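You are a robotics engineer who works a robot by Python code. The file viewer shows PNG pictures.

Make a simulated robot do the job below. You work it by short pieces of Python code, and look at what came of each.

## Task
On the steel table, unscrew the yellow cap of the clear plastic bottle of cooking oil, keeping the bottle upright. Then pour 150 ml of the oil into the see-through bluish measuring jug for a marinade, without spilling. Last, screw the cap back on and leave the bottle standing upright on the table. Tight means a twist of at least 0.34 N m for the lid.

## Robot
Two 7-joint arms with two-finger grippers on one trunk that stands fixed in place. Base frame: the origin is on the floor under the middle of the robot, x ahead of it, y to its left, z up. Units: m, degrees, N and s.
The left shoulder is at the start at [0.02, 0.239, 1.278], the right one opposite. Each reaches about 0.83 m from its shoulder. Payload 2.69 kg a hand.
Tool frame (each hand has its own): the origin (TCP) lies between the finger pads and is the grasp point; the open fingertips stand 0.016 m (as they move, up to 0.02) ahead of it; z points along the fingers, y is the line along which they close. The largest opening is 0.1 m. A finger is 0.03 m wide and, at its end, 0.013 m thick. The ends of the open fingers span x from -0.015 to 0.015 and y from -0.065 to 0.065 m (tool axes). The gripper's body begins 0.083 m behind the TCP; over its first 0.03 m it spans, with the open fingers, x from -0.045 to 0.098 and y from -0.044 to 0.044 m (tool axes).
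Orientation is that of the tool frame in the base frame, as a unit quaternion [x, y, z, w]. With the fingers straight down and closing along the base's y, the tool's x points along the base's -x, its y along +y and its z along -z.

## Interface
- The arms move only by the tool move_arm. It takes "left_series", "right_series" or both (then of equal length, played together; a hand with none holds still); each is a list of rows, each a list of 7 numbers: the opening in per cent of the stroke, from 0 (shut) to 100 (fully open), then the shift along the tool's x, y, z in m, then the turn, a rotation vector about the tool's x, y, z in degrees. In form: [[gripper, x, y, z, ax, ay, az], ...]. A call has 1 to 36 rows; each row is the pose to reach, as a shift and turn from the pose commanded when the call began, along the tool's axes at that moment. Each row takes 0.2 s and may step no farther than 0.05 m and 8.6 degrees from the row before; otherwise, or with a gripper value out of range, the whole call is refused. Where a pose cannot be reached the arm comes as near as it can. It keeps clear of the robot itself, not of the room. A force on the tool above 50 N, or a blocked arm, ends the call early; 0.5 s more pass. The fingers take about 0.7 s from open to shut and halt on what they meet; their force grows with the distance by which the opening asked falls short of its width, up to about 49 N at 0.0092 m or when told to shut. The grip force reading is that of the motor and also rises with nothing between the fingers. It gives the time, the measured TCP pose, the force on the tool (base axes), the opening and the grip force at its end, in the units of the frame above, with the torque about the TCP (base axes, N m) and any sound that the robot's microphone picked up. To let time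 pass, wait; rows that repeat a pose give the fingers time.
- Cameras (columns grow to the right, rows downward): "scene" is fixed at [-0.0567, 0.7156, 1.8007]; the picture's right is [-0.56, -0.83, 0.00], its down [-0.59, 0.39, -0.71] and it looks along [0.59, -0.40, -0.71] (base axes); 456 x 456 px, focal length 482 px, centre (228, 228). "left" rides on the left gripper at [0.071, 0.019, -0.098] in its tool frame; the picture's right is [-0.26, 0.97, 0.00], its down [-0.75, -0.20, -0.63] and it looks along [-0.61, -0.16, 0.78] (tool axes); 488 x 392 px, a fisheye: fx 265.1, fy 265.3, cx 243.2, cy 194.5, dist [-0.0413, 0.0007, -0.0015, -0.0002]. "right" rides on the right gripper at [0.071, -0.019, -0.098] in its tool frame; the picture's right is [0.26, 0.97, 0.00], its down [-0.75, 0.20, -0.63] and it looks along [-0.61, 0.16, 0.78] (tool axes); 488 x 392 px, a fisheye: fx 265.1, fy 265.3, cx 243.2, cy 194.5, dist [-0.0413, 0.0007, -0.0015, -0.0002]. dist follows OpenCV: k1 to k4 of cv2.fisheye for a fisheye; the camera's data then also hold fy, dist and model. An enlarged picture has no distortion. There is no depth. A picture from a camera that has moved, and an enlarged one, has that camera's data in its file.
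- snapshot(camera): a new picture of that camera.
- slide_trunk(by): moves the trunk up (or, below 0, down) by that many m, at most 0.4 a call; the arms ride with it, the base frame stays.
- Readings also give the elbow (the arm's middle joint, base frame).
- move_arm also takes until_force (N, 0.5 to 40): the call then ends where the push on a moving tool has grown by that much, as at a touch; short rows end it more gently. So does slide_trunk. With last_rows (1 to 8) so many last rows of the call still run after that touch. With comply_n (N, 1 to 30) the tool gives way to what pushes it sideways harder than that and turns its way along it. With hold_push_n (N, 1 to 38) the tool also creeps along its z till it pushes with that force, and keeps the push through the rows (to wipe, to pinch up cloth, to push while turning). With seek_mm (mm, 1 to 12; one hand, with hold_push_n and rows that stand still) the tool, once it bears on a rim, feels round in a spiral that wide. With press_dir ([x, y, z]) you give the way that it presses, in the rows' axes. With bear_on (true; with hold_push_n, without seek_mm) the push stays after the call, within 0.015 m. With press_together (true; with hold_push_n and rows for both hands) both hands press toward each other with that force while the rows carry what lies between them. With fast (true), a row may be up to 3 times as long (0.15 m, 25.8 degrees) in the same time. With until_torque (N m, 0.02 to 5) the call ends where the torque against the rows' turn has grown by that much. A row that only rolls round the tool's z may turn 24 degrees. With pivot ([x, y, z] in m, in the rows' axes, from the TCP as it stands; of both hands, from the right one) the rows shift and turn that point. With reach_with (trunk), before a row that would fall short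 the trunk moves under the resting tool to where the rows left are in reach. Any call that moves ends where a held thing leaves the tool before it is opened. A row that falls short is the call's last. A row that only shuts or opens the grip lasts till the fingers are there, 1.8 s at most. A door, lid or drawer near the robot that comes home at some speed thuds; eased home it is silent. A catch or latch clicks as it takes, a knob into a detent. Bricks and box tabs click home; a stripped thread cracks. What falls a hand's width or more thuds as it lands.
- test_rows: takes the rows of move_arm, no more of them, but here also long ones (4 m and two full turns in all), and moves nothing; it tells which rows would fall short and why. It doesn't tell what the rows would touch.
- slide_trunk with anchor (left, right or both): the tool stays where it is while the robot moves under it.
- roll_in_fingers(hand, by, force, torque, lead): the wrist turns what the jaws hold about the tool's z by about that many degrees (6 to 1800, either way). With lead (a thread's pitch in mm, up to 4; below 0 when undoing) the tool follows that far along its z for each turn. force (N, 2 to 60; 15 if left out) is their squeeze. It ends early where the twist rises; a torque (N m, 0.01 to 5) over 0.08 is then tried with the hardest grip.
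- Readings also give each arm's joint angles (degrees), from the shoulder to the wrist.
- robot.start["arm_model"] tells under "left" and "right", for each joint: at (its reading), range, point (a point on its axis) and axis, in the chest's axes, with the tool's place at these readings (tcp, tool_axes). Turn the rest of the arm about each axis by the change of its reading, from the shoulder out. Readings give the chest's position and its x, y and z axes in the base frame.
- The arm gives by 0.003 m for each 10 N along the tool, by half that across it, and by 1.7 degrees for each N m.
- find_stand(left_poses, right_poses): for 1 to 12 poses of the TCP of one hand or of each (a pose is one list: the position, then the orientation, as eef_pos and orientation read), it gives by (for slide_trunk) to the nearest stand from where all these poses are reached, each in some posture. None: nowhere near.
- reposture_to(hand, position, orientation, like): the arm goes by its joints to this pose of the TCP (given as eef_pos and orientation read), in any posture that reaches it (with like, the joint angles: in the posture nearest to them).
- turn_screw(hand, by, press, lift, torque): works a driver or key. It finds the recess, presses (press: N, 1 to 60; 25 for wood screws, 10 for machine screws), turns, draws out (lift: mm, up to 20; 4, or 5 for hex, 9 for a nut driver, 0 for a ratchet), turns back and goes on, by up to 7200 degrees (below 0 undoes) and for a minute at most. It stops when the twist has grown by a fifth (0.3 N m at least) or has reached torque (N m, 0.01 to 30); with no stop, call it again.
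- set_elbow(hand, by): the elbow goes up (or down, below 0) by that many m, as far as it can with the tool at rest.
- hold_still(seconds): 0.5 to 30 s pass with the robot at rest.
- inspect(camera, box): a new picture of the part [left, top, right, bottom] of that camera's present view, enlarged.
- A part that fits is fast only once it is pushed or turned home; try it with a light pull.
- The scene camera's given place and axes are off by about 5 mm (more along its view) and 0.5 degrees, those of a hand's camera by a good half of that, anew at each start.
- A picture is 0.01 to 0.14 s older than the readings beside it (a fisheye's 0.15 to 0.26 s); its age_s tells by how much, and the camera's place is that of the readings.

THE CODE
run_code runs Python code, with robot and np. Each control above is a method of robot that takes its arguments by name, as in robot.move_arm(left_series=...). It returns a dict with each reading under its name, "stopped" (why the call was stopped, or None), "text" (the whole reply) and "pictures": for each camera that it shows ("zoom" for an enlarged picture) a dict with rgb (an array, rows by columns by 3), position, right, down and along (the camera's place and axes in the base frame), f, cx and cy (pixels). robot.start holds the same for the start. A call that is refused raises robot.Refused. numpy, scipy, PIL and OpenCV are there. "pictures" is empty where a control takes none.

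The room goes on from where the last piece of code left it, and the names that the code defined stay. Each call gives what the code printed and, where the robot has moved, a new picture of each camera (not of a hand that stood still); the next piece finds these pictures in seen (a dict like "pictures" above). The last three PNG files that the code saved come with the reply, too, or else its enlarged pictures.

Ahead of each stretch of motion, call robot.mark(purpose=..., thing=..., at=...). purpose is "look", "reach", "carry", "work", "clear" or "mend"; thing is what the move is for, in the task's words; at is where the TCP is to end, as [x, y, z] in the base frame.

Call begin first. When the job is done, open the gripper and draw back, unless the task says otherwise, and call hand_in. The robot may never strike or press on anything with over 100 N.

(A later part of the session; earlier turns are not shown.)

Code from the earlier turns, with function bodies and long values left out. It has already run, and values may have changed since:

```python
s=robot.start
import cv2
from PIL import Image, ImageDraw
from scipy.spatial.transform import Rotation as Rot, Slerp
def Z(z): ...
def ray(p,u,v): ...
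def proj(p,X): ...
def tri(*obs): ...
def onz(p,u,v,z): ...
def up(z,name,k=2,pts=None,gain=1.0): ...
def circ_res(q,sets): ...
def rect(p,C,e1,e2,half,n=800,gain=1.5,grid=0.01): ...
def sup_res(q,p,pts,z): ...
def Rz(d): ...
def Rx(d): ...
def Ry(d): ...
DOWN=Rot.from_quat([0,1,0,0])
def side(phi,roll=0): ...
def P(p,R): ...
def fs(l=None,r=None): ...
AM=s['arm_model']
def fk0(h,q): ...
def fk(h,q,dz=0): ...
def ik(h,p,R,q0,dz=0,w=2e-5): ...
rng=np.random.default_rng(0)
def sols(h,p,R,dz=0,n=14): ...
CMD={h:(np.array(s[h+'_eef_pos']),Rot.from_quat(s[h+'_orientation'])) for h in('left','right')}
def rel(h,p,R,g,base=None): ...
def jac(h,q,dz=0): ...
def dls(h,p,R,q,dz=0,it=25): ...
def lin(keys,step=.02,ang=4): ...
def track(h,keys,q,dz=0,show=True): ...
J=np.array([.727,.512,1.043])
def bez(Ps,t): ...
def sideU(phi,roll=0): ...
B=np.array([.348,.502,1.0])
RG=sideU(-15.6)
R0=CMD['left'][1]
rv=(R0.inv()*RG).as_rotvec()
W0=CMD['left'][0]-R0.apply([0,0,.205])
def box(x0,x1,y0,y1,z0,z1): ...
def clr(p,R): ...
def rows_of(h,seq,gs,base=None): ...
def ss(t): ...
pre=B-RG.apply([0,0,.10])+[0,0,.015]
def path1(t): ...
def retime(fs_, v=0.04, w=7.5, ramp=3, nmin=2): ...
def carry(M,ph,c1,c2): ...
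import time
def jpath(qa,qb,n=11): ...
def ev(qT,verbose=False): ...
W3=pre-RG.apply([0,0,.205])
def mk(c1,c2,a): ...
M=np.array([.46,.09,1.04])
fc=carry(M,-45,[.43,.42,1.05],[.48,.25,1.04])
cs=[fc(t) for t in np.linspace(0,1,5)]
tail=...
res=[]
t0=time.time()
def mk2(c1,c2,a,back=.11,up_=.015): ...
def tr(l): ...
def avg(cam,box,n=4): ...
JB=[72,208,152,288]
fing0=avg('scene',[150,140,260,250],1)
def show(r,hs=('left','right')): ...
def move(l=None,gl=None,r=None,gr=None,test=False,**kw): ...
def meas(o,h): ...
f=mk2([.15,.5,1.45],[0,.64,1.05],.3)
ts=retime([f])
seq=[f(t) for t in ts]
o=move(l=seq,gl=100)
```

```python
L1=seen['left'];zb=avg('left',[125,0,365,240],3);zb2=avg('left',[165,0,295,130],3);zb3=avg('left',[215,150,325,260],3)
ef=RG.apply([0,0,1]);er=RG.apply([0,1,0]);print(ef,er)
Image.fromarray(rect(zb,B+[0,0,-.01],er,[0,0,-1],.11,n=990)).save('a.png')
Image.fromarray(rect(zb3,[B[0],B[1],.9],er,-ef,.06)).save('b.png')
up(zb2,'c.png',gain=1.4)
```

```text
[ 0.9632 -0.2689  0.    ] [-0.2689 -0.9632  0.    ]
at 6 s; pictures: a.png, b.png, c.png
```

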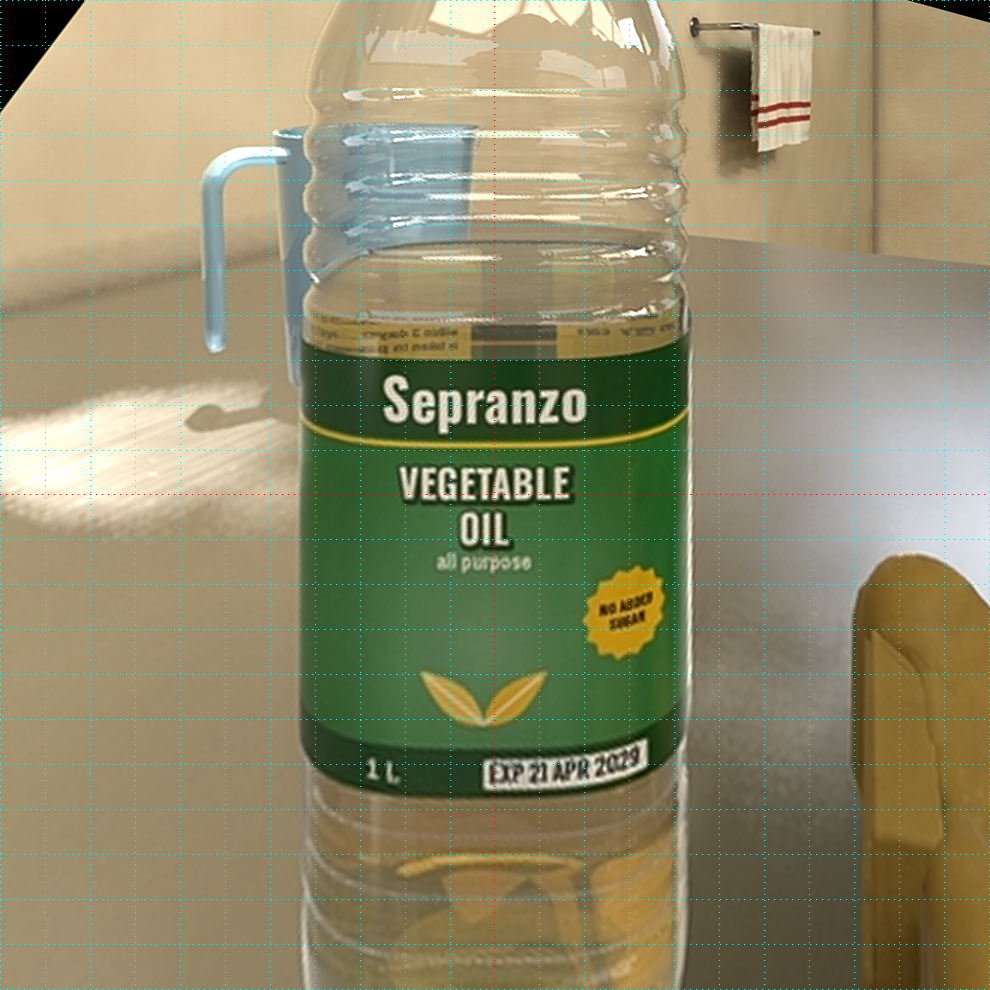

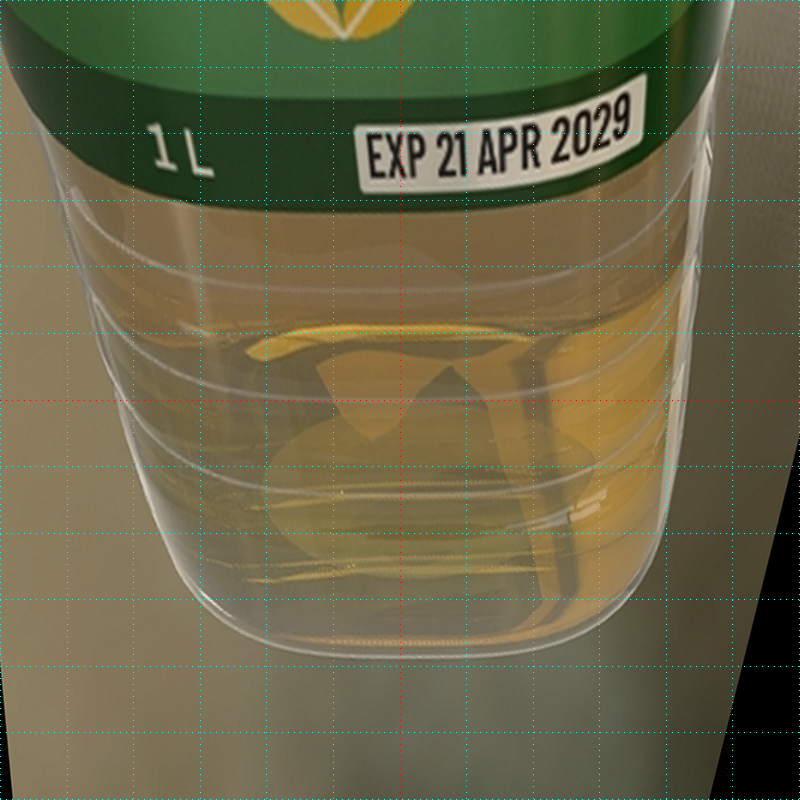

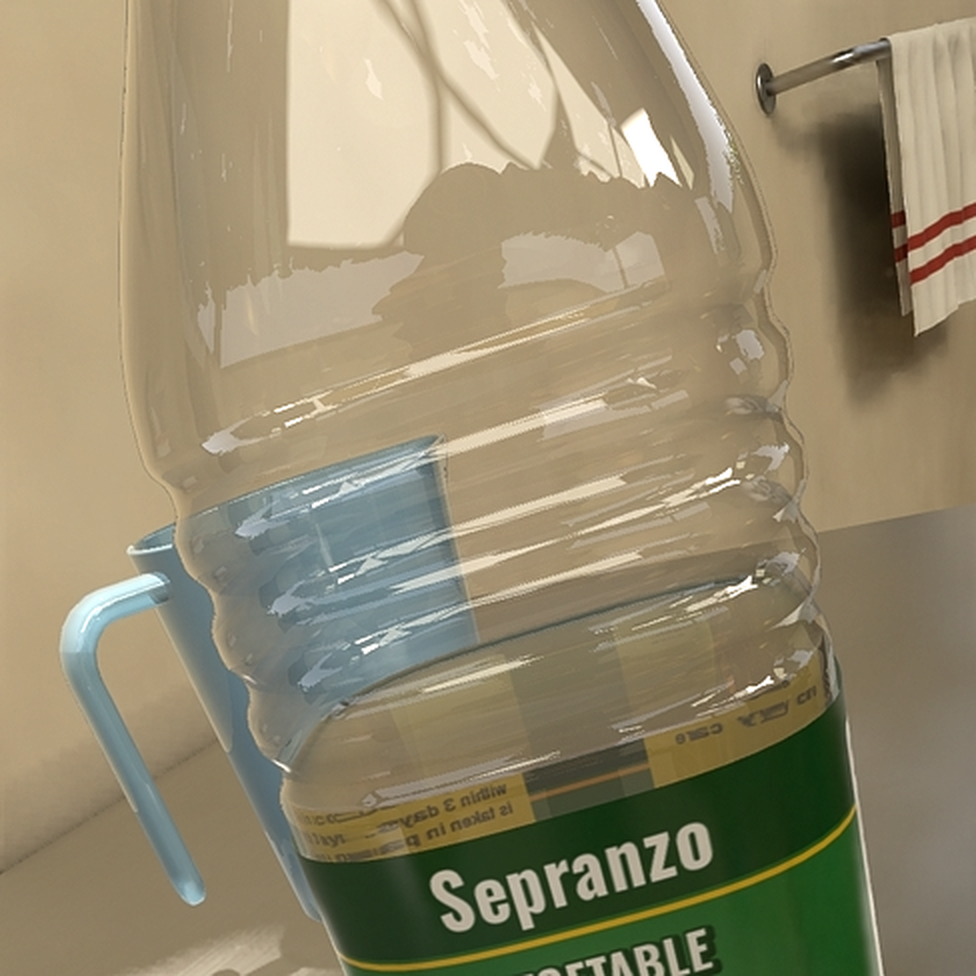

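```python
pl,Rl=meas(o,'left')
fa=avg('left',[95,165,195,265],1);fb=avg('left',[312,120,412,220],1)
ims=[rect(z,pl+Rl.apply([.012,y,-.005]),Rl.apply([0,1,0]),Rl.apply([0,0,-1]),.03,n=600,gain=1.8) for z,y in ((fa,-.055),(fb,.055))]
Image.fromarray(np.hstack(ims)).save('a.png')
```

```text
at 6 s; pictures: a.png
```

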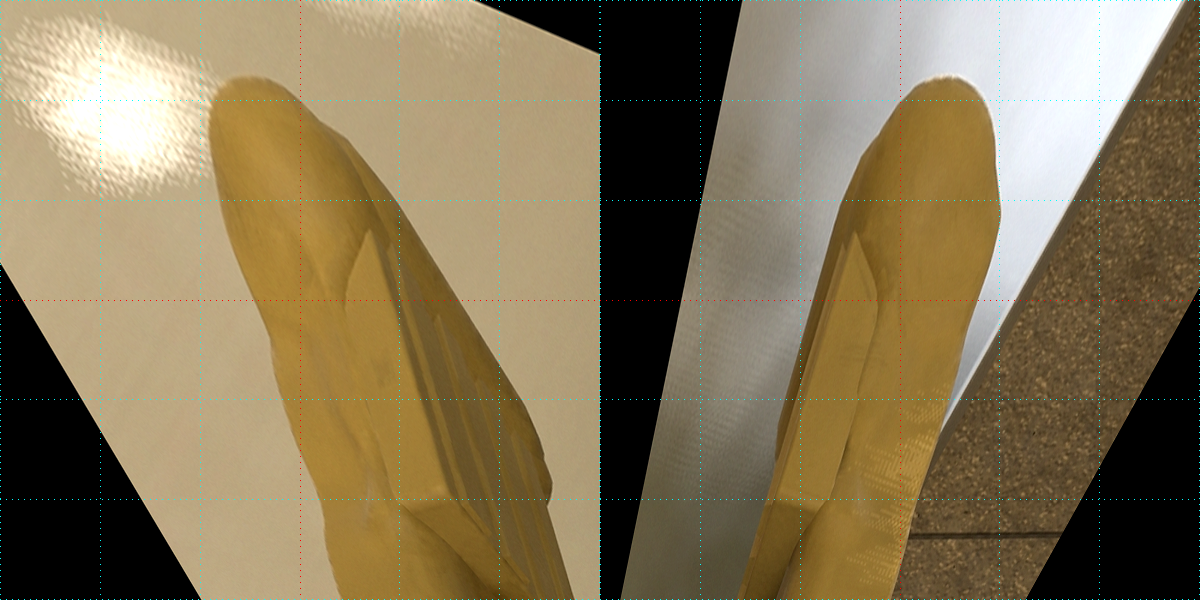

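```python
Ps,Rs=meas(s,'left')
camT=np.array([.071,.019,-.098])
def tool_pt(u,v,y0): return np.array([.012,y0+(u-300)*1e-4,-.005-(v-300)*1e-4])
def tri2(Xt,u,v):
    o1=Ps+Rs.apply(camT);d1=Rs.apply(Xt-camT);d1/=np.linalg.norm(d1);o2,d2=ray(fing0,u,v)
    t=np.linalg.lstsq(np.c_[d1,-d2],o2-o1,rcond=None)[0]
    return Rs.inv().apply(o1+t[0]*d1-Ps),Rs.inv().apply(o2+t[1]*d2-Ps)
print('+y rear inner',tri2(tool_pt(178,500,.055),122,243))
print('-y rear inner',tri2(tool_pt(448,500,-.055),344,148))
print('+y front',tri2(tool_pt(256,232,.055),108,316))
print('-y front',tri2(tool_pt(372,232,-.055),366,201))
up(fing0,'b.png',gain=2.2)
fc_=avg('left',[60,20,430,390],1)
Image.fromarray(rect(fc_,pl+Rl.apply([.010,0,-.03]),Rl.apply([0,1,0]),Rl.apply([0,0,-1]),.075,n=900,gain=1.8)).save('a.png')
```

```text
+y rear inner (array([ 0.007 ,  0.0448, -0.0189]), array([ 0.0079,  0.0446, -0.0181]))
-y rear inner (array([ 0.0146, -0.0376, -0.0282]), array([ 0.0157, -0.0354, -0.0256]))
+y front (array([0.0079, 0.0528, 0.0088]), array([0.0085, 0.0525, 0.0092]))
-y front (array([ 0.0084, -0.0518,  0.0078]), array([ 0.0084, -0.0498,  0.0091]))
at 6 s; pictures: b.png, a.png
```

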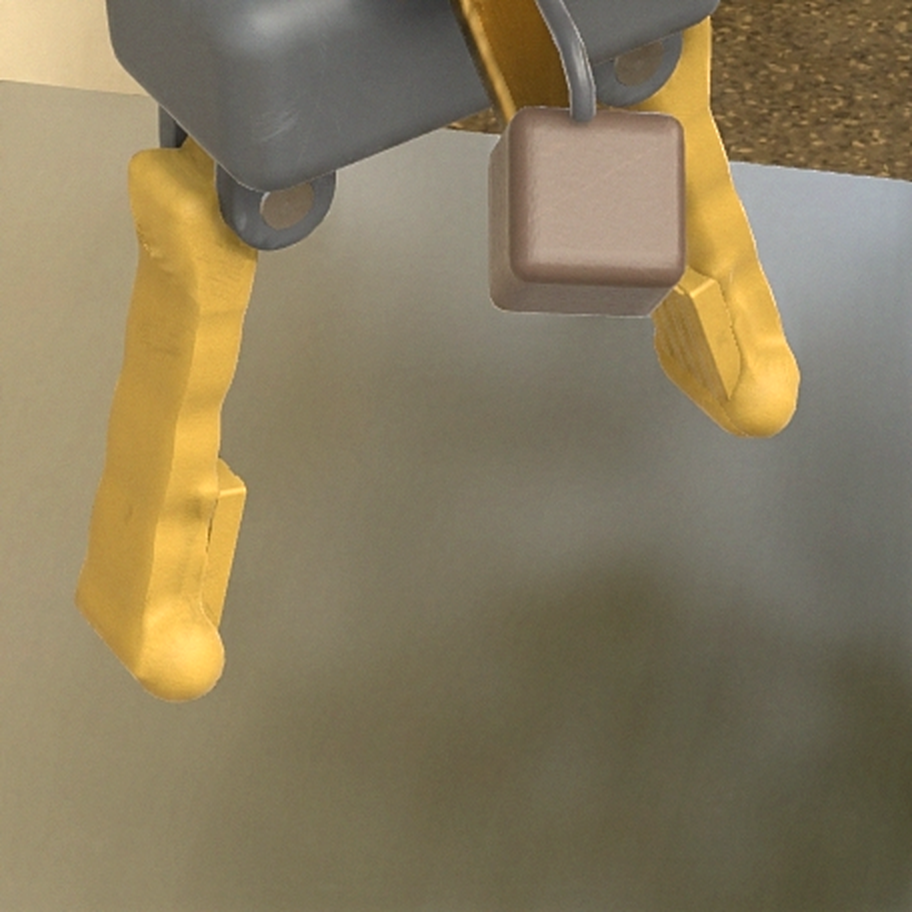

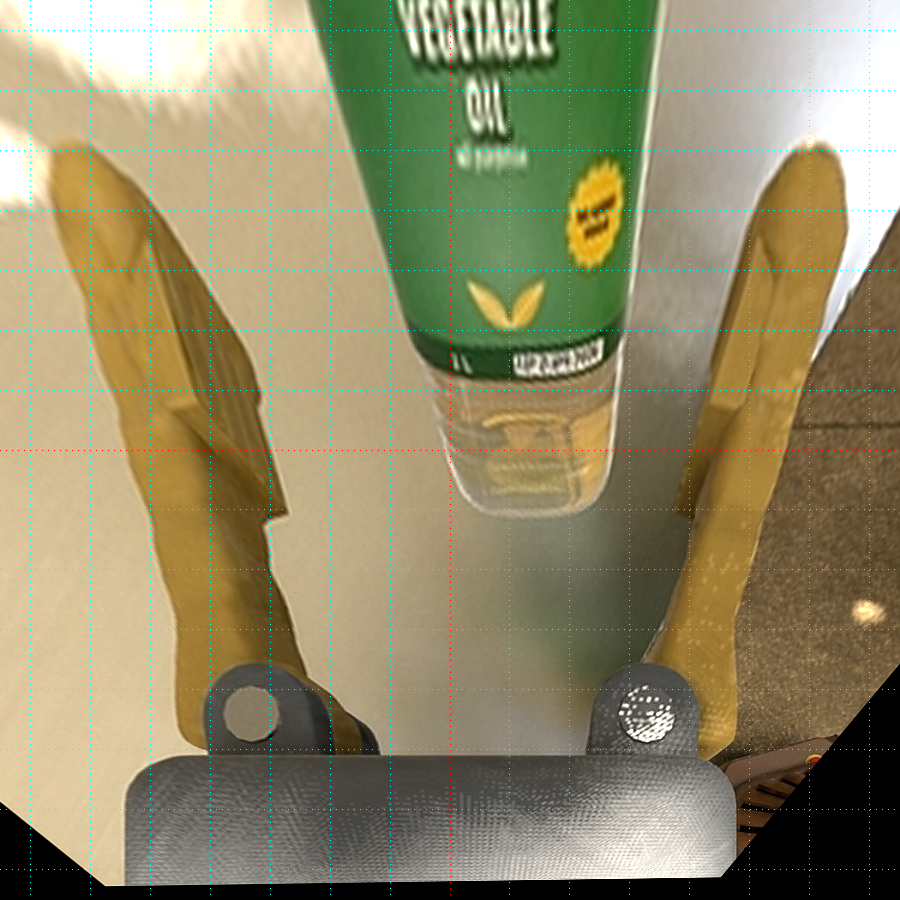

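```python
G=np.array([B[0],B[1],1.015])+.015*ef+.0005*er
p0=CMD['left'][0].copy()
fr=[.08,.26,.48,.68,.82,.91,.97,1]
o=move(l=[(p0+(G-p0)*t,RG) for t in fr],gl=100)
pl,Rl=meas(o,'left')
zz=avg('scene',[140,285,290,435],1);zz=avg('left',[60,0,430,370],1);zz=avg('right',[360,55,488,183],1)
```

```text
t 8.5 stopped None
left_eef_pos: [0.3603, 0.4986, 1.0141]
left_orientation: [0.7, -0.096, 0.701, 0.093]
left_ft_force: [-0.1, 0.4, -0.1]
left_torque: [0.02, -0.01, 0.03]
left_grip_width: 0.1
left_grasp_force: 0.1
left_joint angles: [148.1, 78.7, -41.3, 104.5, 84.4, -74.5, -3.3]
left_elbow: [0.0623, 0.559, 1.3036]
left joints allow a turn about the tool's z of: [170.0, -170.0]
chest position: [0.0212, 0.0003, 1.2785]
at 8 s; pictures: scene, left, 133_zoom.png, 134_zoom.png, 135_zoom.png
```

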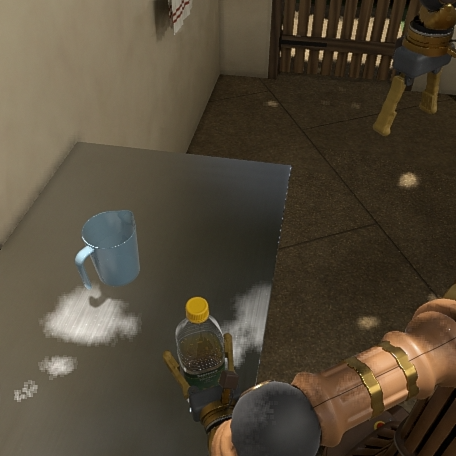

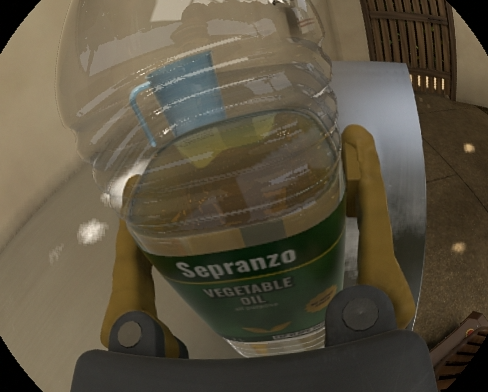

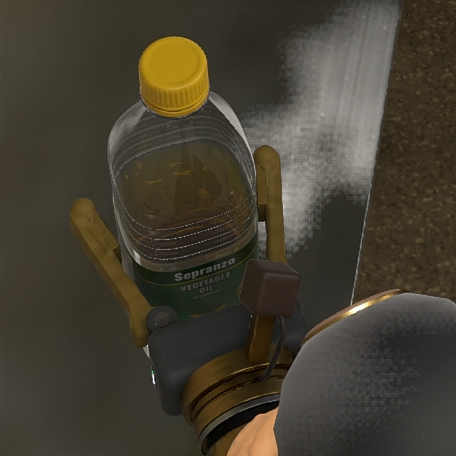

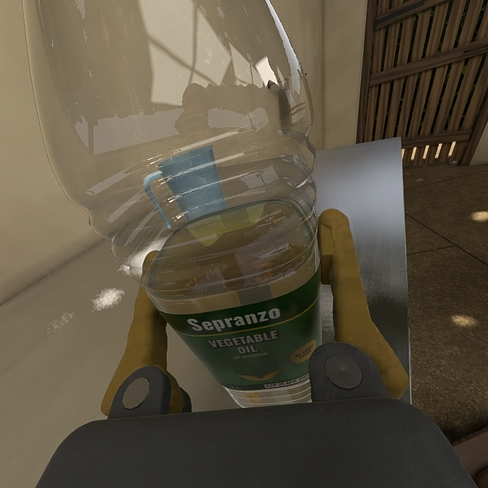

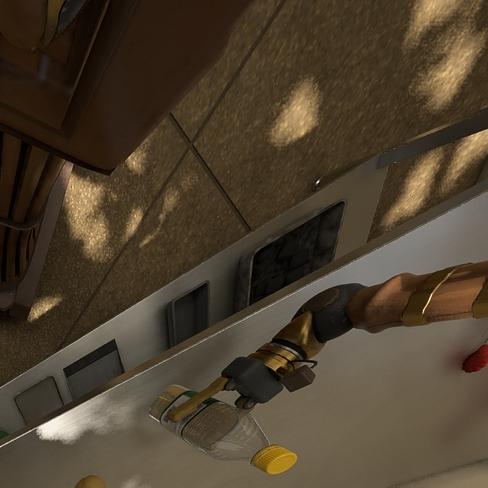

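```python
Lopen=seen['left']
o=move(l=[(G,RG)],gl=78)
zz=avg('scene',[140,285,290,435],1);Lg=avg('left',[90,60,380,350],2)
```

```text
t 9.2 stopped None
left_eef_pos: [0.3604, 0.4983, 1.0141]
left_orientation: [0.701, -0.096, 0.7, 0.096]
left_ft_force: [0.1, -0.3, 0.8]
left_mean force: [0.2, 0.46, 0.07]
left_torque: [-0.06, -0.04, 0.06]
left_grip_width: 0.0897
left_grasp_force: 49.6
left_joint angles: [148.1, 78.7, -41.3, 104.4, 84.2, -74.4, -2.9]
left_elbow: [0.0623, 0.559, 1.3036]
left joints allow a turn about the tool's z of: [170.0, -170.0]
chest position: [0.0213, 0.0001, 1.2785]
at 9 s; pictures: scene, left, 139_zoom.png, 140_zoom.png, 141_zoom.png
```

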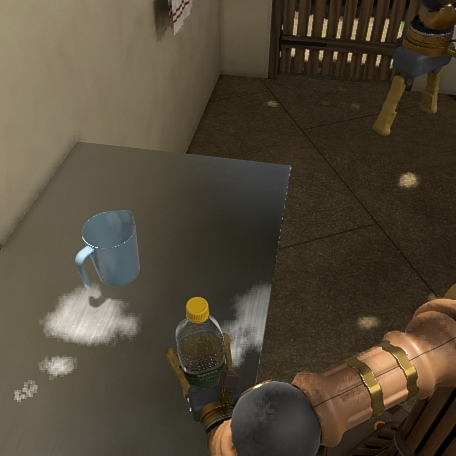

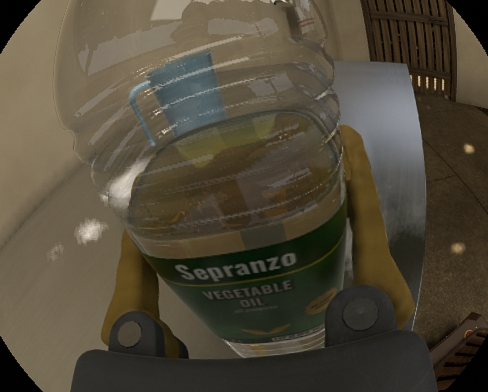

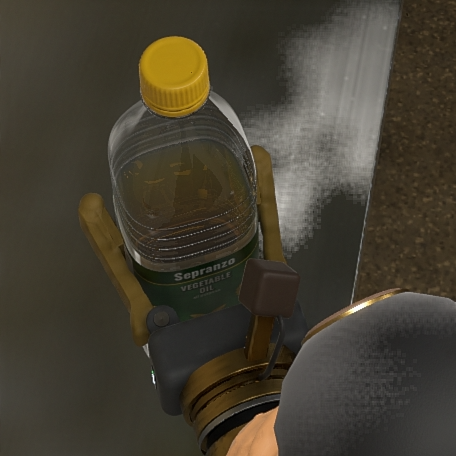

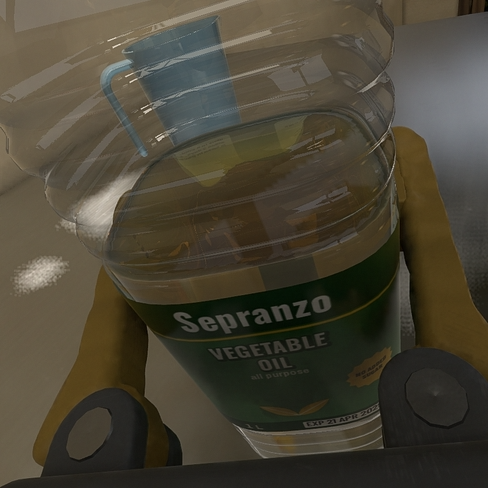

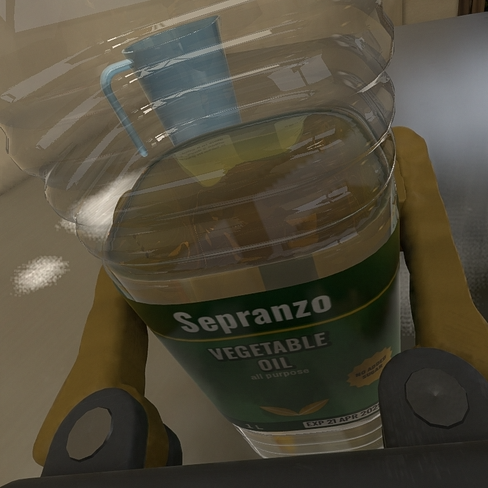

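```python
M=np.array([.46,.10,1.05])
robot.mark(purpose='carry',thing='clear plastic bottle of cooking oil',at=list(map(float,M)))
GL=78
o=move(l=[(G+[0,0,d],RG) for d in (.004,.013,.024,.03)],gl=GL)
Lg2=avg('left',[90,60,380,350],1)
def shift(a,b,box,m=25):
    x0,y0,x1,y1=box;A=a['rgb'].astype(np.float32).mean(2);Bm=b['rgb'].astype(np.float32).mean(2)
    r=cv2.matchTemplate(Bm[y0-m:y1+m,x0-m:x1+m],A[y0:y1,x0:x1],cv2.TM_CCOEFF_NORMED);j,i=np.unravel_index(r.argmax(),r.shape)
    def sub(a,b,c): return .5*(a-c)/(a-2*b+c)
    try: return round(i-m+sub(*r[j,i-1:i+2]),2),round(j-m+sub(*r[j-1:j+2,i]),2),round(float(r.max()),2)
    except: return i-m,j-m,r.max()
def slip():
    z=avg('left',[90,60,380,350],1);print('slip px',shift(Lg,z,(170,285,340,340)),shift(Lg,z,(235,392,378,432)));return z
slip()
```

```text
t 11.2 stopped None
left_eef_pos: [0.3611, 0.4963, 1.0461]
left_orientation: [0.7, -0.097, 0.701, 0.097]
left_ft_force: [-0.6, 0.4, -5.6]
left_torque: [-0.03, -0.07, 0.01]
left_grip_width: 0.0897
left_grasp_force: 48.4
left_joint angles: [150.5, 71.5, -46.1, 109.3, 87.9, -78.3, -2.6]
left_elbow: [0.0801, 0.5504, 1.3406]
left joints allow a turn about the tool's z of: [170.0, -170.0]
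chest position: [0.0225, 0.0007, 1.2779]
slip px (np.float64(0.02), np.float64(-0.03), 1.0) (np.float64(-0.01), np.float64(-0.0), 0.99)
at 11 s; pictures: scene, left, 145_zoom.png, 146_zoom.png
```

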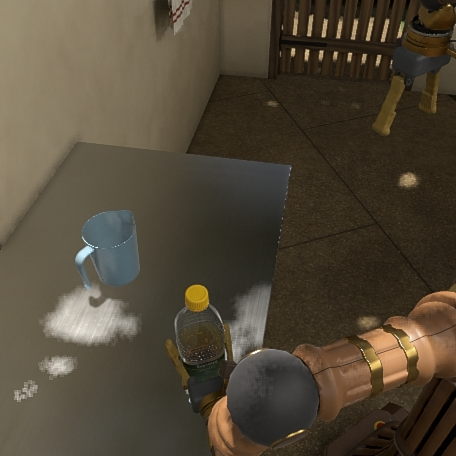

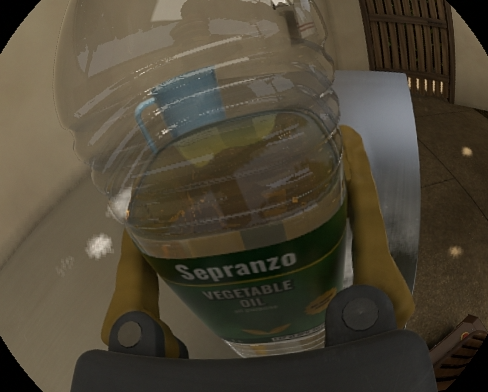

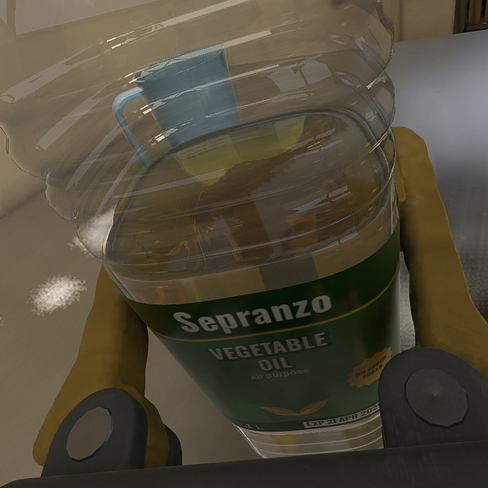

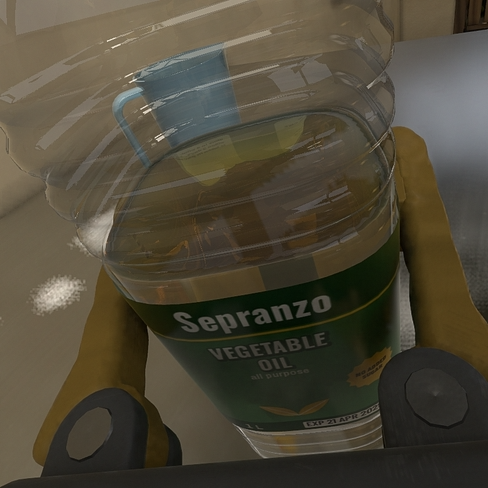

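```python
capL=np.array([.161,0,-.012])
def carry(M,ph):
    a=G+[0,0,.03]
    def f(t): return bez([a,[.44,.42,1.055],[.48,.25,M[2]],M],t),sideU(-15.6+(ph+15.6)*ss(t))
    return f
for M_,ph in (([.46,.10,1.06],-45),([.47,.10,1.06],-35),([.48,.11,1.06],-30),([.46,.09,1.04],-45)):
    M_=np.array(M_);fc=carry(M_,ph);cs=[fc(t) for t in np.linspace(0,1,9)]
    sq=cs[1:]+[(J+[0,-.15,.02],sideU(0,30)),(J+[0,-.19,.03],sideU(0,90)),(J+[0,-.15,.02],sideU(0,30))]+cs[::-1]+[(G,RG),(pre,RG)]
    C=M_+sideU(ph).apply(capL);rs=[(C+[0,0,.055],DOWN)]*len(sq);rs[7]=rs[11]=(C,DOWN)
    print(M_,ph,robot.test_rows(left_series=rows_of('left',sq,GL),right_series=rows_of('right',rs,55))['text'][:200],np.round(dls('right',C,DOWN,AM['right']['at'])[0]))
```

```text
[0.46 0.1  1.06] -45 every row is in reach [140. -20.  43.  64. -16. -73.  49.]
[0.47 0.1  1.06] -35 every row is in reach [138. -20.  43.  62. -17. -75.  49.]
[0.48 0.11 1.06] -30 every row is in reach [135. -22.  43.  56. -18. -77.  49.]
[0.46 0.09 1.04] -45 every row is in reach [139. -19.  42.  69. -17. -69.  49.]
at 11 s; pictures: scene
```

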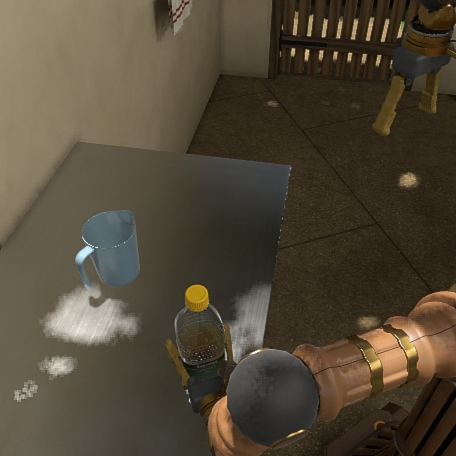

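```python
M=np.array([.46,.085,1.05]);PH=-40;RM=sideU(PH);C=M+RM.apply(capL)
fc=carry(M,PH);pr0,Rr0=CMD['right']
def fr_(t): return bez([pr0,[C[0],C[1],1.34],C+[0,0,.055]],t),DOWN
ts=retime([fc,fr_],v=.035,ramp=4)
robot.mark(purpose='carry',thing='clear plastic bottle of cooking oil',at=list(map(float,M)))
o=move(l=[fc(t) for t in ts],gl=GL,r=[fr_(t) for t in ts],gr=[100-42*min(1,1.3*t) for t in ts])
if o:
    slip();pl,Rl=meas(o,'left');Cn=pl+Rl.apply(capL);print(Cn)
    def around(cam,X,w,n=1):
        p=robot.snapshot(camera=cam)['pictures'][cam];u,v=proj(p,X)[0];H,W=p['rgb'].shape[:2]
        u=np.clip(u,w/2,W-w/2);v=np.clip(v,w/2,H-w/2)
        return avg(cam,[int(u-w/2),int(v-w/2),int(u-w/2)+w,int(v-w/2)+w],n)
    zs1=around('scene',Cn+[0,0,.02],80);zr1=around('right',Cn-[0,0,.01],110)
```

```text
TEST 17 left hand would fall short: row 11, 12, 13, 14, 15, 16, 17 (row 11: joint 1, 2 at its end (1 is at the shoulder); short by 0.012 m and 1.0 degrees; another posture of the arm reaches the last pose; with reach_with the robot looks for a place from which the rows are in reach)
at 11 s; pictures: scene
```

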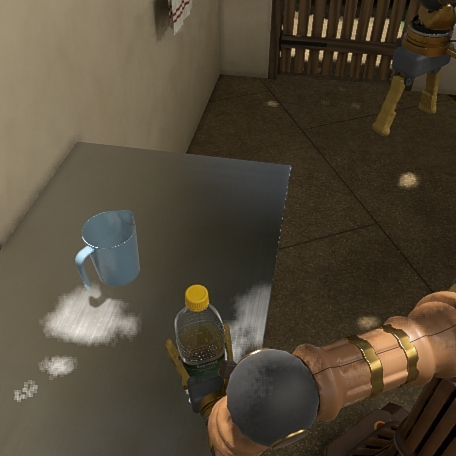

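```python
def carry(M,ph,c1,c2,ya):
    a=G+[0,0,.03]
    def f(t): return bez([a,c1,c2,M],t),sideU(-15.6+(ph+15.6)*t**ya)
    return f
t0=time.time()
for c1,c2 in (([.39,.36,1.05],[.43,.22,1.05]),([.44,.42,1.055],[.48,.25,1.05]),([.48,.45,1.055],[.52,.25,1.05]),([.39,.36,1.1],[.43,.22,1.1]),([.44,.42,1.1],[.48,.25,1.1]),([.5,.44,1.1],[.54,.25,1.1])):
    ln=[]
    for ph in (-25,-40,-55):
      for ya in (.8,2):
        fc=carry(M,ph,c1,c2,ya);ts=retime([fc],v=.035,ramp=4)
        ln.append(tr([fc(t) for t in ts])[:9])
    print(c1,c2,ln,round(time.time()-t0))
```

```text
[0.39, 0.36, 1.05] [0.43, 0.22, 1.05] ['every row', 'every row', 'every row', 'every row', 'every row', 'every row'] 3
[0.44, 0.42, 1.055] [0.48, 0.25, 1.05] ['every row', 'every row', 'every row', 'every row', 'every row', 'every row'] 6
[0.48, 0.45, 1.055] [0.52, 0.25, 1.05] ['every row', 'every row', 'every row', 'every row', 'every row', 'every row'] 10
[0.39, 0.36, 1.1] [0.43, 0.22, 1.1] ['every row', 'every row', 'every row', 'every row', 'every row', 'every row'] 12
[0.44, 0.42, 1.1] [0.48, 0.25, 1.1] ['every row', 'every row', 'every row', 'every row', 'every row', 'every row'] 13
[0.5, 0.44, 1.1] [0.54, 0.25, 1.1] ['every row', 'every row', 'every row', 'every row', 'every row', 'every row'] 16
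at 11 s; pictures: scene
```

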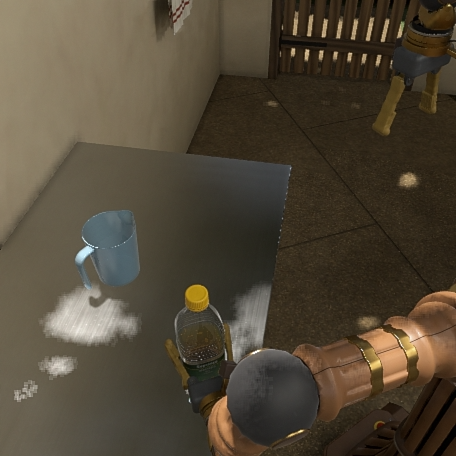

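```python
def tr2(l,r,gr=58): return robot.test_rows(left_series=rows_of('left',l,GL),right_series=rows_of('right',r,gr))['text'].replace('left hand would fall short','')[:80]
for c1,c2 in (([.39,.36,1.05],[.43,.22,1.05]),([.44,.42,1.055],[.48,.25,1.05]),([.48,.45,1.055],[.52,.25,1.05]),([.39,.36,1.1],[.43,.22,1.1]),([.44,.42,1.1],[.48,.25,1.1]),([.5,.44,1.1],[.54,.25,1.1])):
    ln=[]
    for ph in (-30,-40):
      for ya in (.8,1.3,2):
        fc=carry(M,ph,c1,c2,ya);ts=retime([fc],v=.035,ramp=4)
        ln.append(tr2([fc(t) for t in ts],[fr_(t) for t in ts])[:9])
    print(c1,c2,ln)
    for ya in (.8,2):
        fc=carry(M,-40,c1,c2,ya);q=np.array([150.5,71.5,-46.1,109.3,87.9,-78.3,-2.6]);tj=[]
        for t in np.linspace(0,1,31): q,e,pts=dls('left',*fc(t),q);tj.append(q)
        print('    max j2',np.max(tj,0)[1].round(),q.round())
```

```text
[0.39, 0.36, 1.05] [0.43, 0.22, 1.05] ['every row', 'every row', 'every row', 'every row', 'every row', 'every row']
    max j2 140.0 [ 169.  140.  -37.  127.  163.  -15. -133.]
    max j2 140.0 [ 169.  140.  -37.  127.  163.  -15. -133.]
[0.44, 0.42, 1.055] [0.48, 0.25, 1.05] ['every row', 'every row', 'every row', 'every row', 'every row', 'every row']
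    max j2 146.0 [169. 146. -24. 126.  37.  18. -10.]
    max j2 140.0 [ 169.  140.  -37.  127.  163.  -15. -133.]
[0.48, 0.45, 1.055] [0.52, 0.25, 1.05] ['every row', 'every row', 'every row', 'every row', 'every row', 'every row']
    max j2 146.0 [ 169.  146.  -24.  125. -143.  -18.  170.]
    max j2 140.0 [ 169.  140.  -37.  127.  163.  -15. -133.]
[0.39, 0.36, 1.1] [0.43, 0.22, 1.1] ['every row', 'every row', 'every row', 'every row', 'every row', 'every row']
    max j2 140.0 [ 169.  140.  -37.  127.  163.  -15. -133.]
    max j2 140.0 [ 169.  140.  -37.  127.  163.  -15. -133.]
[0.44, 0.42, 1.1] [0.48, 0.25, 1.1] ['every row', 'every row', 'every row', 'every row', 'every row', 'every row']
    max j2 78.0 [ 94.  38.  35. 124. 123. -68. -42.]
    max j2 140.0 [ 169.  140.  -37.  127.  163.  -15. -133.]
[0.5, 0.44, 1.1] [0.54, 0.25, 1.1] ['every row', 'every row', 'every row', 'every row', 'every row', 'every row']
    max j2 77.0 [ 95.  37.  34. 124. 123. -68. -41.]
    max j2 83.0 [ 95.  37.  34. 124. 124. -69. -41.]
at 11 s; pictures: scene
```

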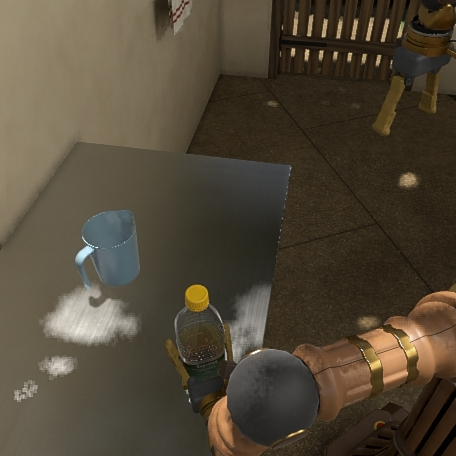

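```python
fc=carry(M,PH,[.49,.43,1.105],[.52,.25,1.105],1.0)
ts=retime([fc,fr_],v=.035,ramp=4)
robot.mark(purpose='carry',thing='clear plastic bottle of cooking oil',at=list(map(float,M)))
o=move(l=[fc(t) for t in ts],gl=GL,r=[fr_(t) for t in ts],gr=[100-42*min(1,1.3*t) for t in ts])
def around(cam,X,w,n=1):
    p=robot.snapshot(camera=cam)['pictures'][cam];u,v=proj(p,X)[0];H,W=p['rgb'].shape[:2]
    u=np.clip(u,w/2,W-w/2);v=np.clip(v,w/2,H-w/2)
    return avg(cam,[int(u-w/2),int(v-w/2),int(u-w/2)+w,int(v-w/2)+w],n)
if o:
    slip();pl,Rl=meas(o,'left');Cn=pl+Rl.apply(capL);print(Cn)
    zs1=around('scene',Cn+[0,0,.02],80);zr1=around('right',Cn-[0,0,.01],110)
```

```text
t 15.9 stopped None
left_eef_pos: [0.4584, 0.0832, 1.0507]
left_orientation: [0.664, -0.239, 0.666, 0.241]
left_ft_force: [0.2, 0.6, -7.4]
left_torque: [-0.05, -0.06, 0.03]
left_grip_width: 0.0897
left_grasp_force: 48.7
left_joint angles: [94.2, 37.2, 34.9, 123.9, 123.6, -68.6, -42.2]
left_elbow: [0.2888, 0.4208, 1.2738]
right_eef_pos: [0.449, 0.0913, 1.2668]
right_orientation: [0.0, 1.0, -0.001, 0.0]
right_ft_force: [-0.4, -1.0, 0.1]
right_torque: [-0.01, -0.05, 0.01]
right_grip_width: 0.0597
right_grasp_force: 0.1
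right_joint angles: [142.4, -16.7, 45.5, 62.9, -17.1, -79.2, 48.8]
right_elbow: [0.22, -0.1269, 1.5046]
left joints allow a turn about the tool's z of: [170.0, -290.0]
right joints allow a turn about the tool's z of: [0.0, -240.0]
chest position: [0.0235, -0.0002, 1.2787]
slip px (np.float64(0.04), np.float64(0.04), 0.93) (np.float64(0.12), np.float64(0.14), 0.83)
[0.4489 0.0914 1.2117]
at 16 s; pictures: scene, right, left, 231_zoom.png, 233_zoom.png, 235_zoom.png
```

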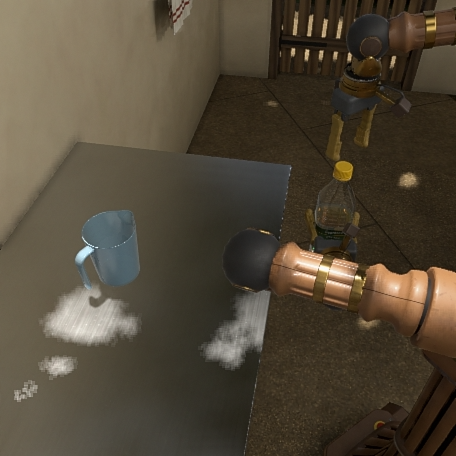

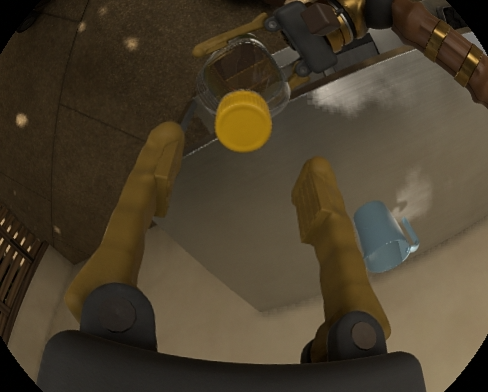

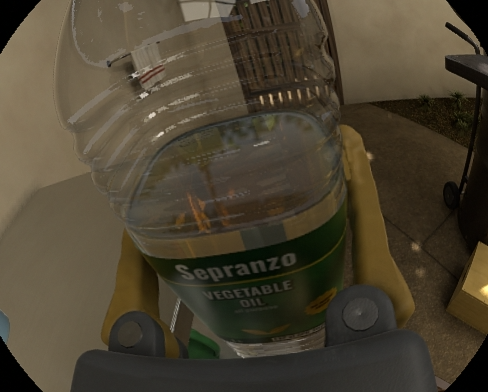

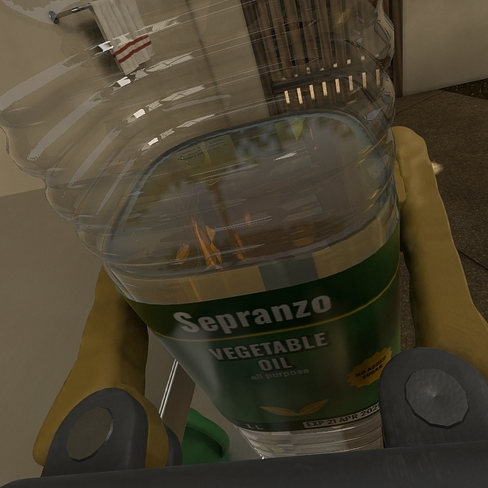

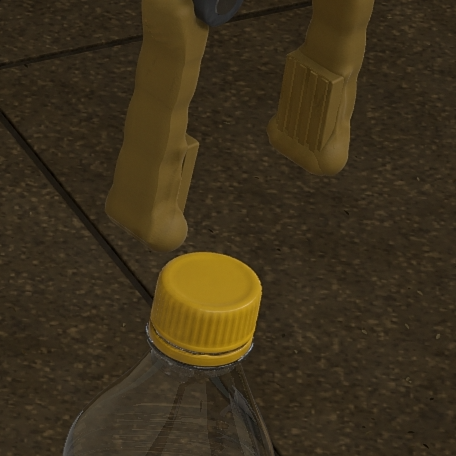

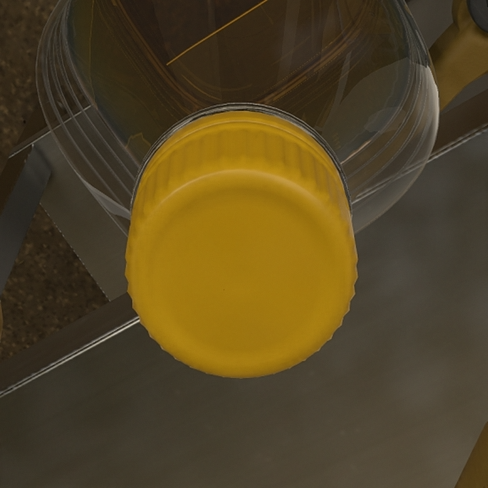

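```python
pr,Rr=meas(o,'right');oM=o
def capmask(p,th=None):
    a=p['rgb'].astype(float);y=cv2.GaussianBlur((a[...,0]+a[...,1])/2-a[...,2],(0,0),.8)
    th=th or .6*np.percentile(y,99.5);m=(y>th).astype(np.uint8)
    m=cv2.morphologyEx(m,cv2.MORPH_CLOSE,np.ones((9,9),np.uint8))
    c=max(cv2.findContours(m,cv2.RETR_EXTERNAL,cv2.CHAIN_APPROX_NONE)[0],key=cv2.contourArea)[:,0]+.5
    return c
def circ(C,r,R=None,n=90):
    a=np.linspace(0,2*np.pi,n,endpoint=False);X=np.c_[r*np.cos(a),r*np.sin(a),0*a]
    return np.array(C)+(R.apply(X) if R is not None else X)
print('top centre',tri((zs1,209,280),(zr1,242,285)))
up(zs1,'a.png',gain=1.7,pts=np.vstack([circ(Cn,.016),pr+Rr.apply([[x,y,z] for x in(-.012,.012) for y in(-.03,.03) for z in(-.018,0,.012)])]))
up(zr1,'b.png',gain=1.5,pts=np.vstack([circ(Cn,.016),circ(Cn-[0,0,.025],.019),Cn]))
fc2=avg('right',[130,80,350,300],1)
Image.fromarray(rect(fc2,pr+Rr.apply([.012,0,-.005]),Rr.apply([0,1,0]),Rr.apply([0,0,-1]),.05,n=1000,gain=1.8)).save('c.png')
for a in (20,60,110,-100,-210): print(a,robot.test_rows(right_series=[[58,0,0,.055,0,0,0],[58,0,0,.055,0,0,a]])['text'][:200])
```

```text
top centre (array([0.4521, 0.092 , 1.2061]), [np.float64(0.0018254769709406106), np.float64(0.0018254769709405718)])
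20 every row is in reach
60 every row is in reach
110 every row is in reach
-100 every row is in reach
-210 every row is in reach
at 16 s; pictures: scene, a.png, b.png, c.png
```

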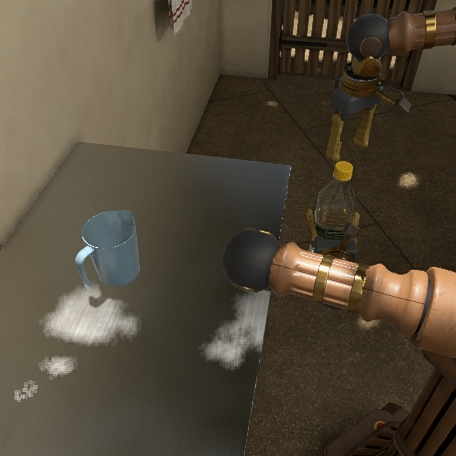

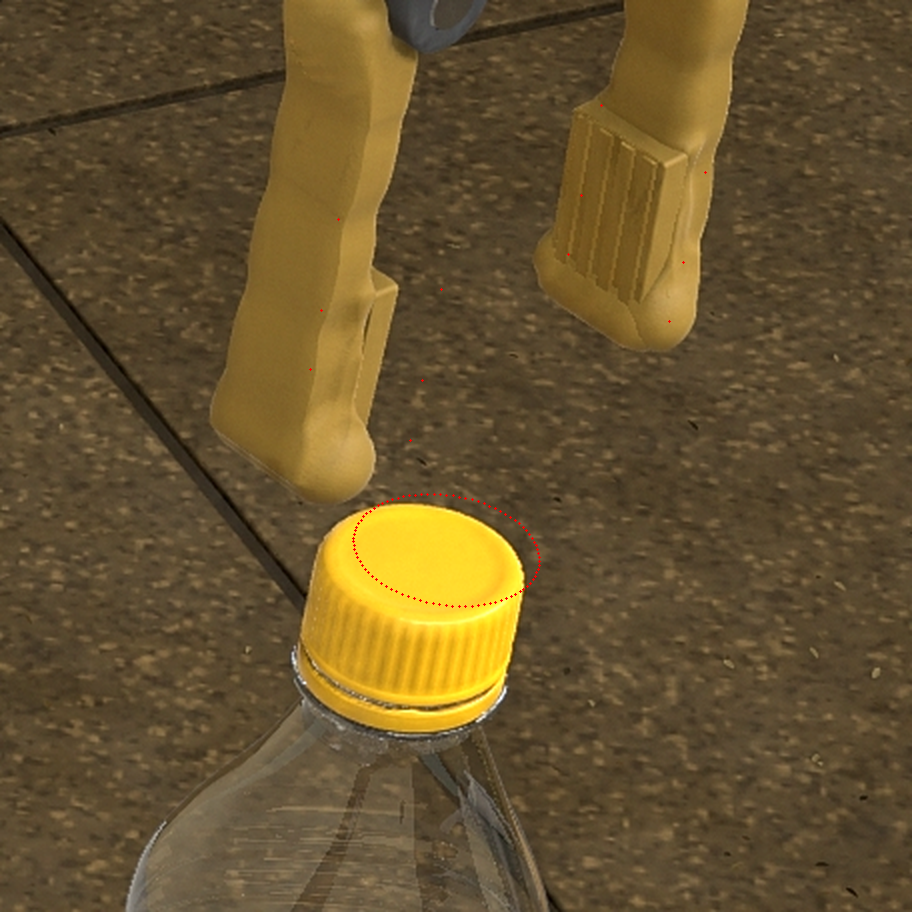

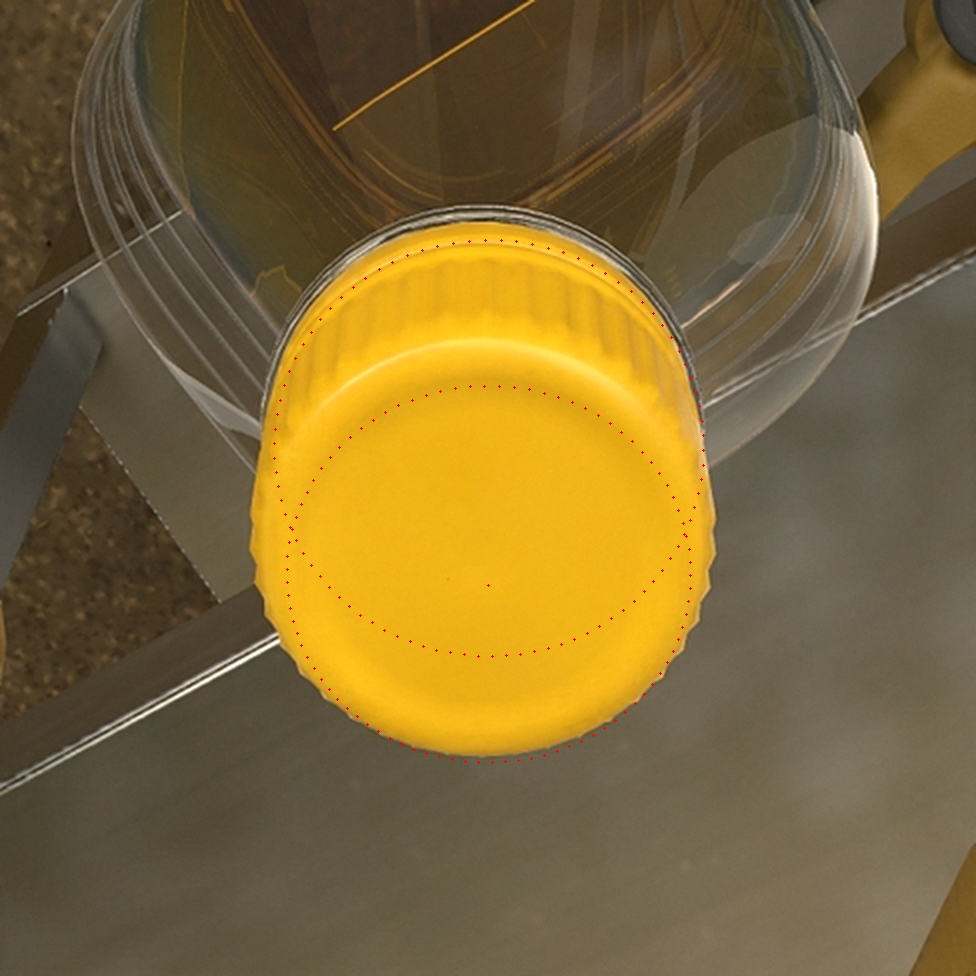

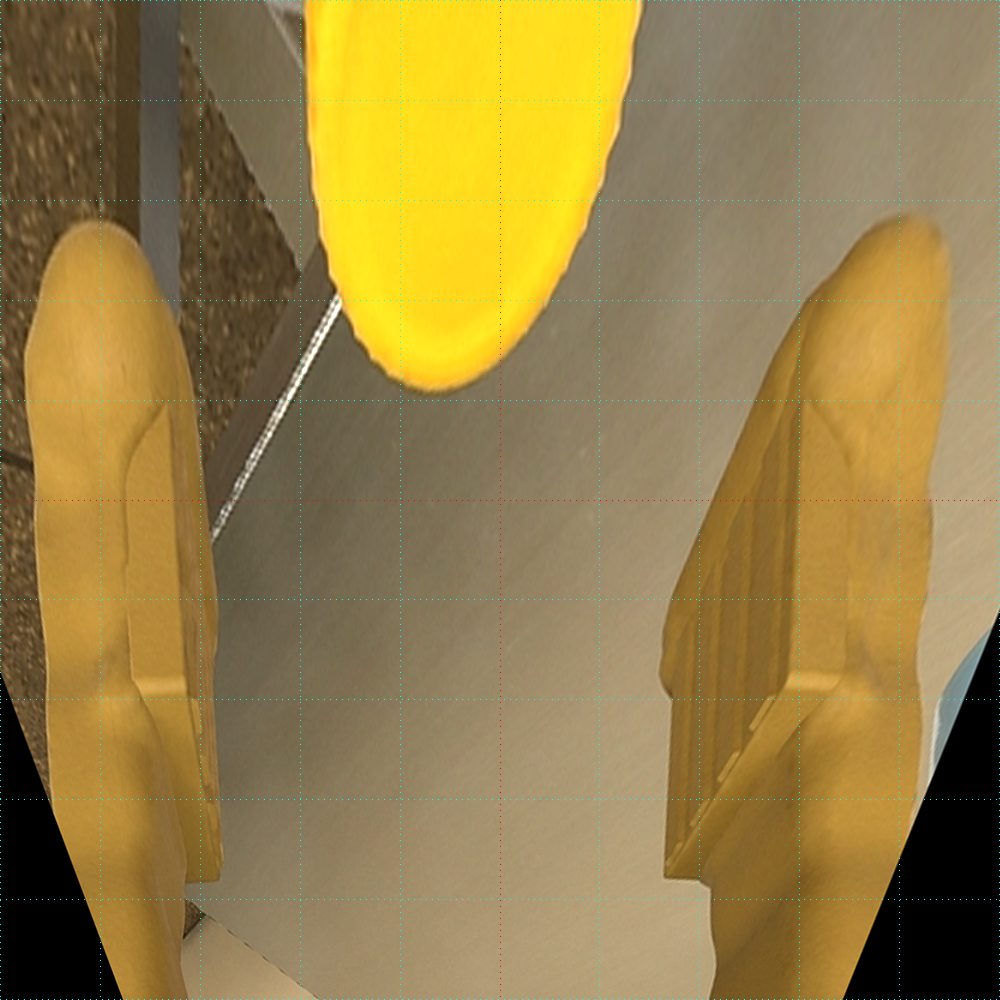

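```python
Cg=Cn+[-.0008,0,0]
offR=CMD['right'][0]-pr;print(offR)
p0=CMD['right'][0].copy();p1=Cg+offR*[1,1,1]
def fd(t): return p0+(p1-p0)*t,DOWN*Rz(100*t)
ts=retime([fd],w=8.4,ramp=2)
robot.mark(purpose='reach',thing='yellow cap',at=list(map(float,Cg)))
o=move(r=[fd(t) for t in ts],gr=58)
if o:
    show(o,['left']);pr,Rr=meas(o,'right');pl,Rl=meas(o,'left');print('cap now',pl+Rl.apply(capL))
    zs2=around('scene',Cn,80);zr2=around('right',Cn-[0,0,.005],200)
    up(zs2,'a.png',gain=1.7);up(zr2,'b.png',gain=1.5,pts=np.vstack([circ(pr,.016),pr]))
```

```text
[ 0.0018  0.0014 -0.0008]
t 19.6 stopped None
right_eef_pos: [0.4481, 0.0908, 1.2116]
right_orientation: [0.766, 0.643, 0.0, 0.003]
right_ft_force: [-0.1, 0.2, -1.2]
right_torque: [0.01, 0.0, -0.04]
right_grip_width: 0.0597
right_grasp_force: 0.1
right_joint angles: [138.4, -15.1, 47.3, 70.3, -23.1, -71.0, 153.2]
right_elbow: [0.238, -0.1351, 1.4912]
right joints allow a turn about the tool's z of: [0.0, -340.0]
chest position: [0.0236, -0.0002, 1.2782]
t 19.6 stopped None
left_eef_pos: [0.4581, 0.0835, 1.0508]
left_orientation: [0.664, -0.24, 0.666, 0.243]
left_ft_force: [-0.3, -0.1, -8.2]
left_torque: [-0.08, -0.08, -0.02]
left_grip_width: 0.0897
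left_grasp_force: 49.3
left_joint angles: [94.3, 37.3, 34.9, 124.1, 123.6, -68.6, -42.2]
left_elbow: [0.2887, 0.4219, 1.2739]
right joints allow a turn about the tool's z of: [0.0, -340.0]
chest position: [0.0236, -0.0002, 1.2782]
cap now [0.4487 0.092  1.2117]
at 20 s; pictures: scene, right, left, a.png, b.png
```

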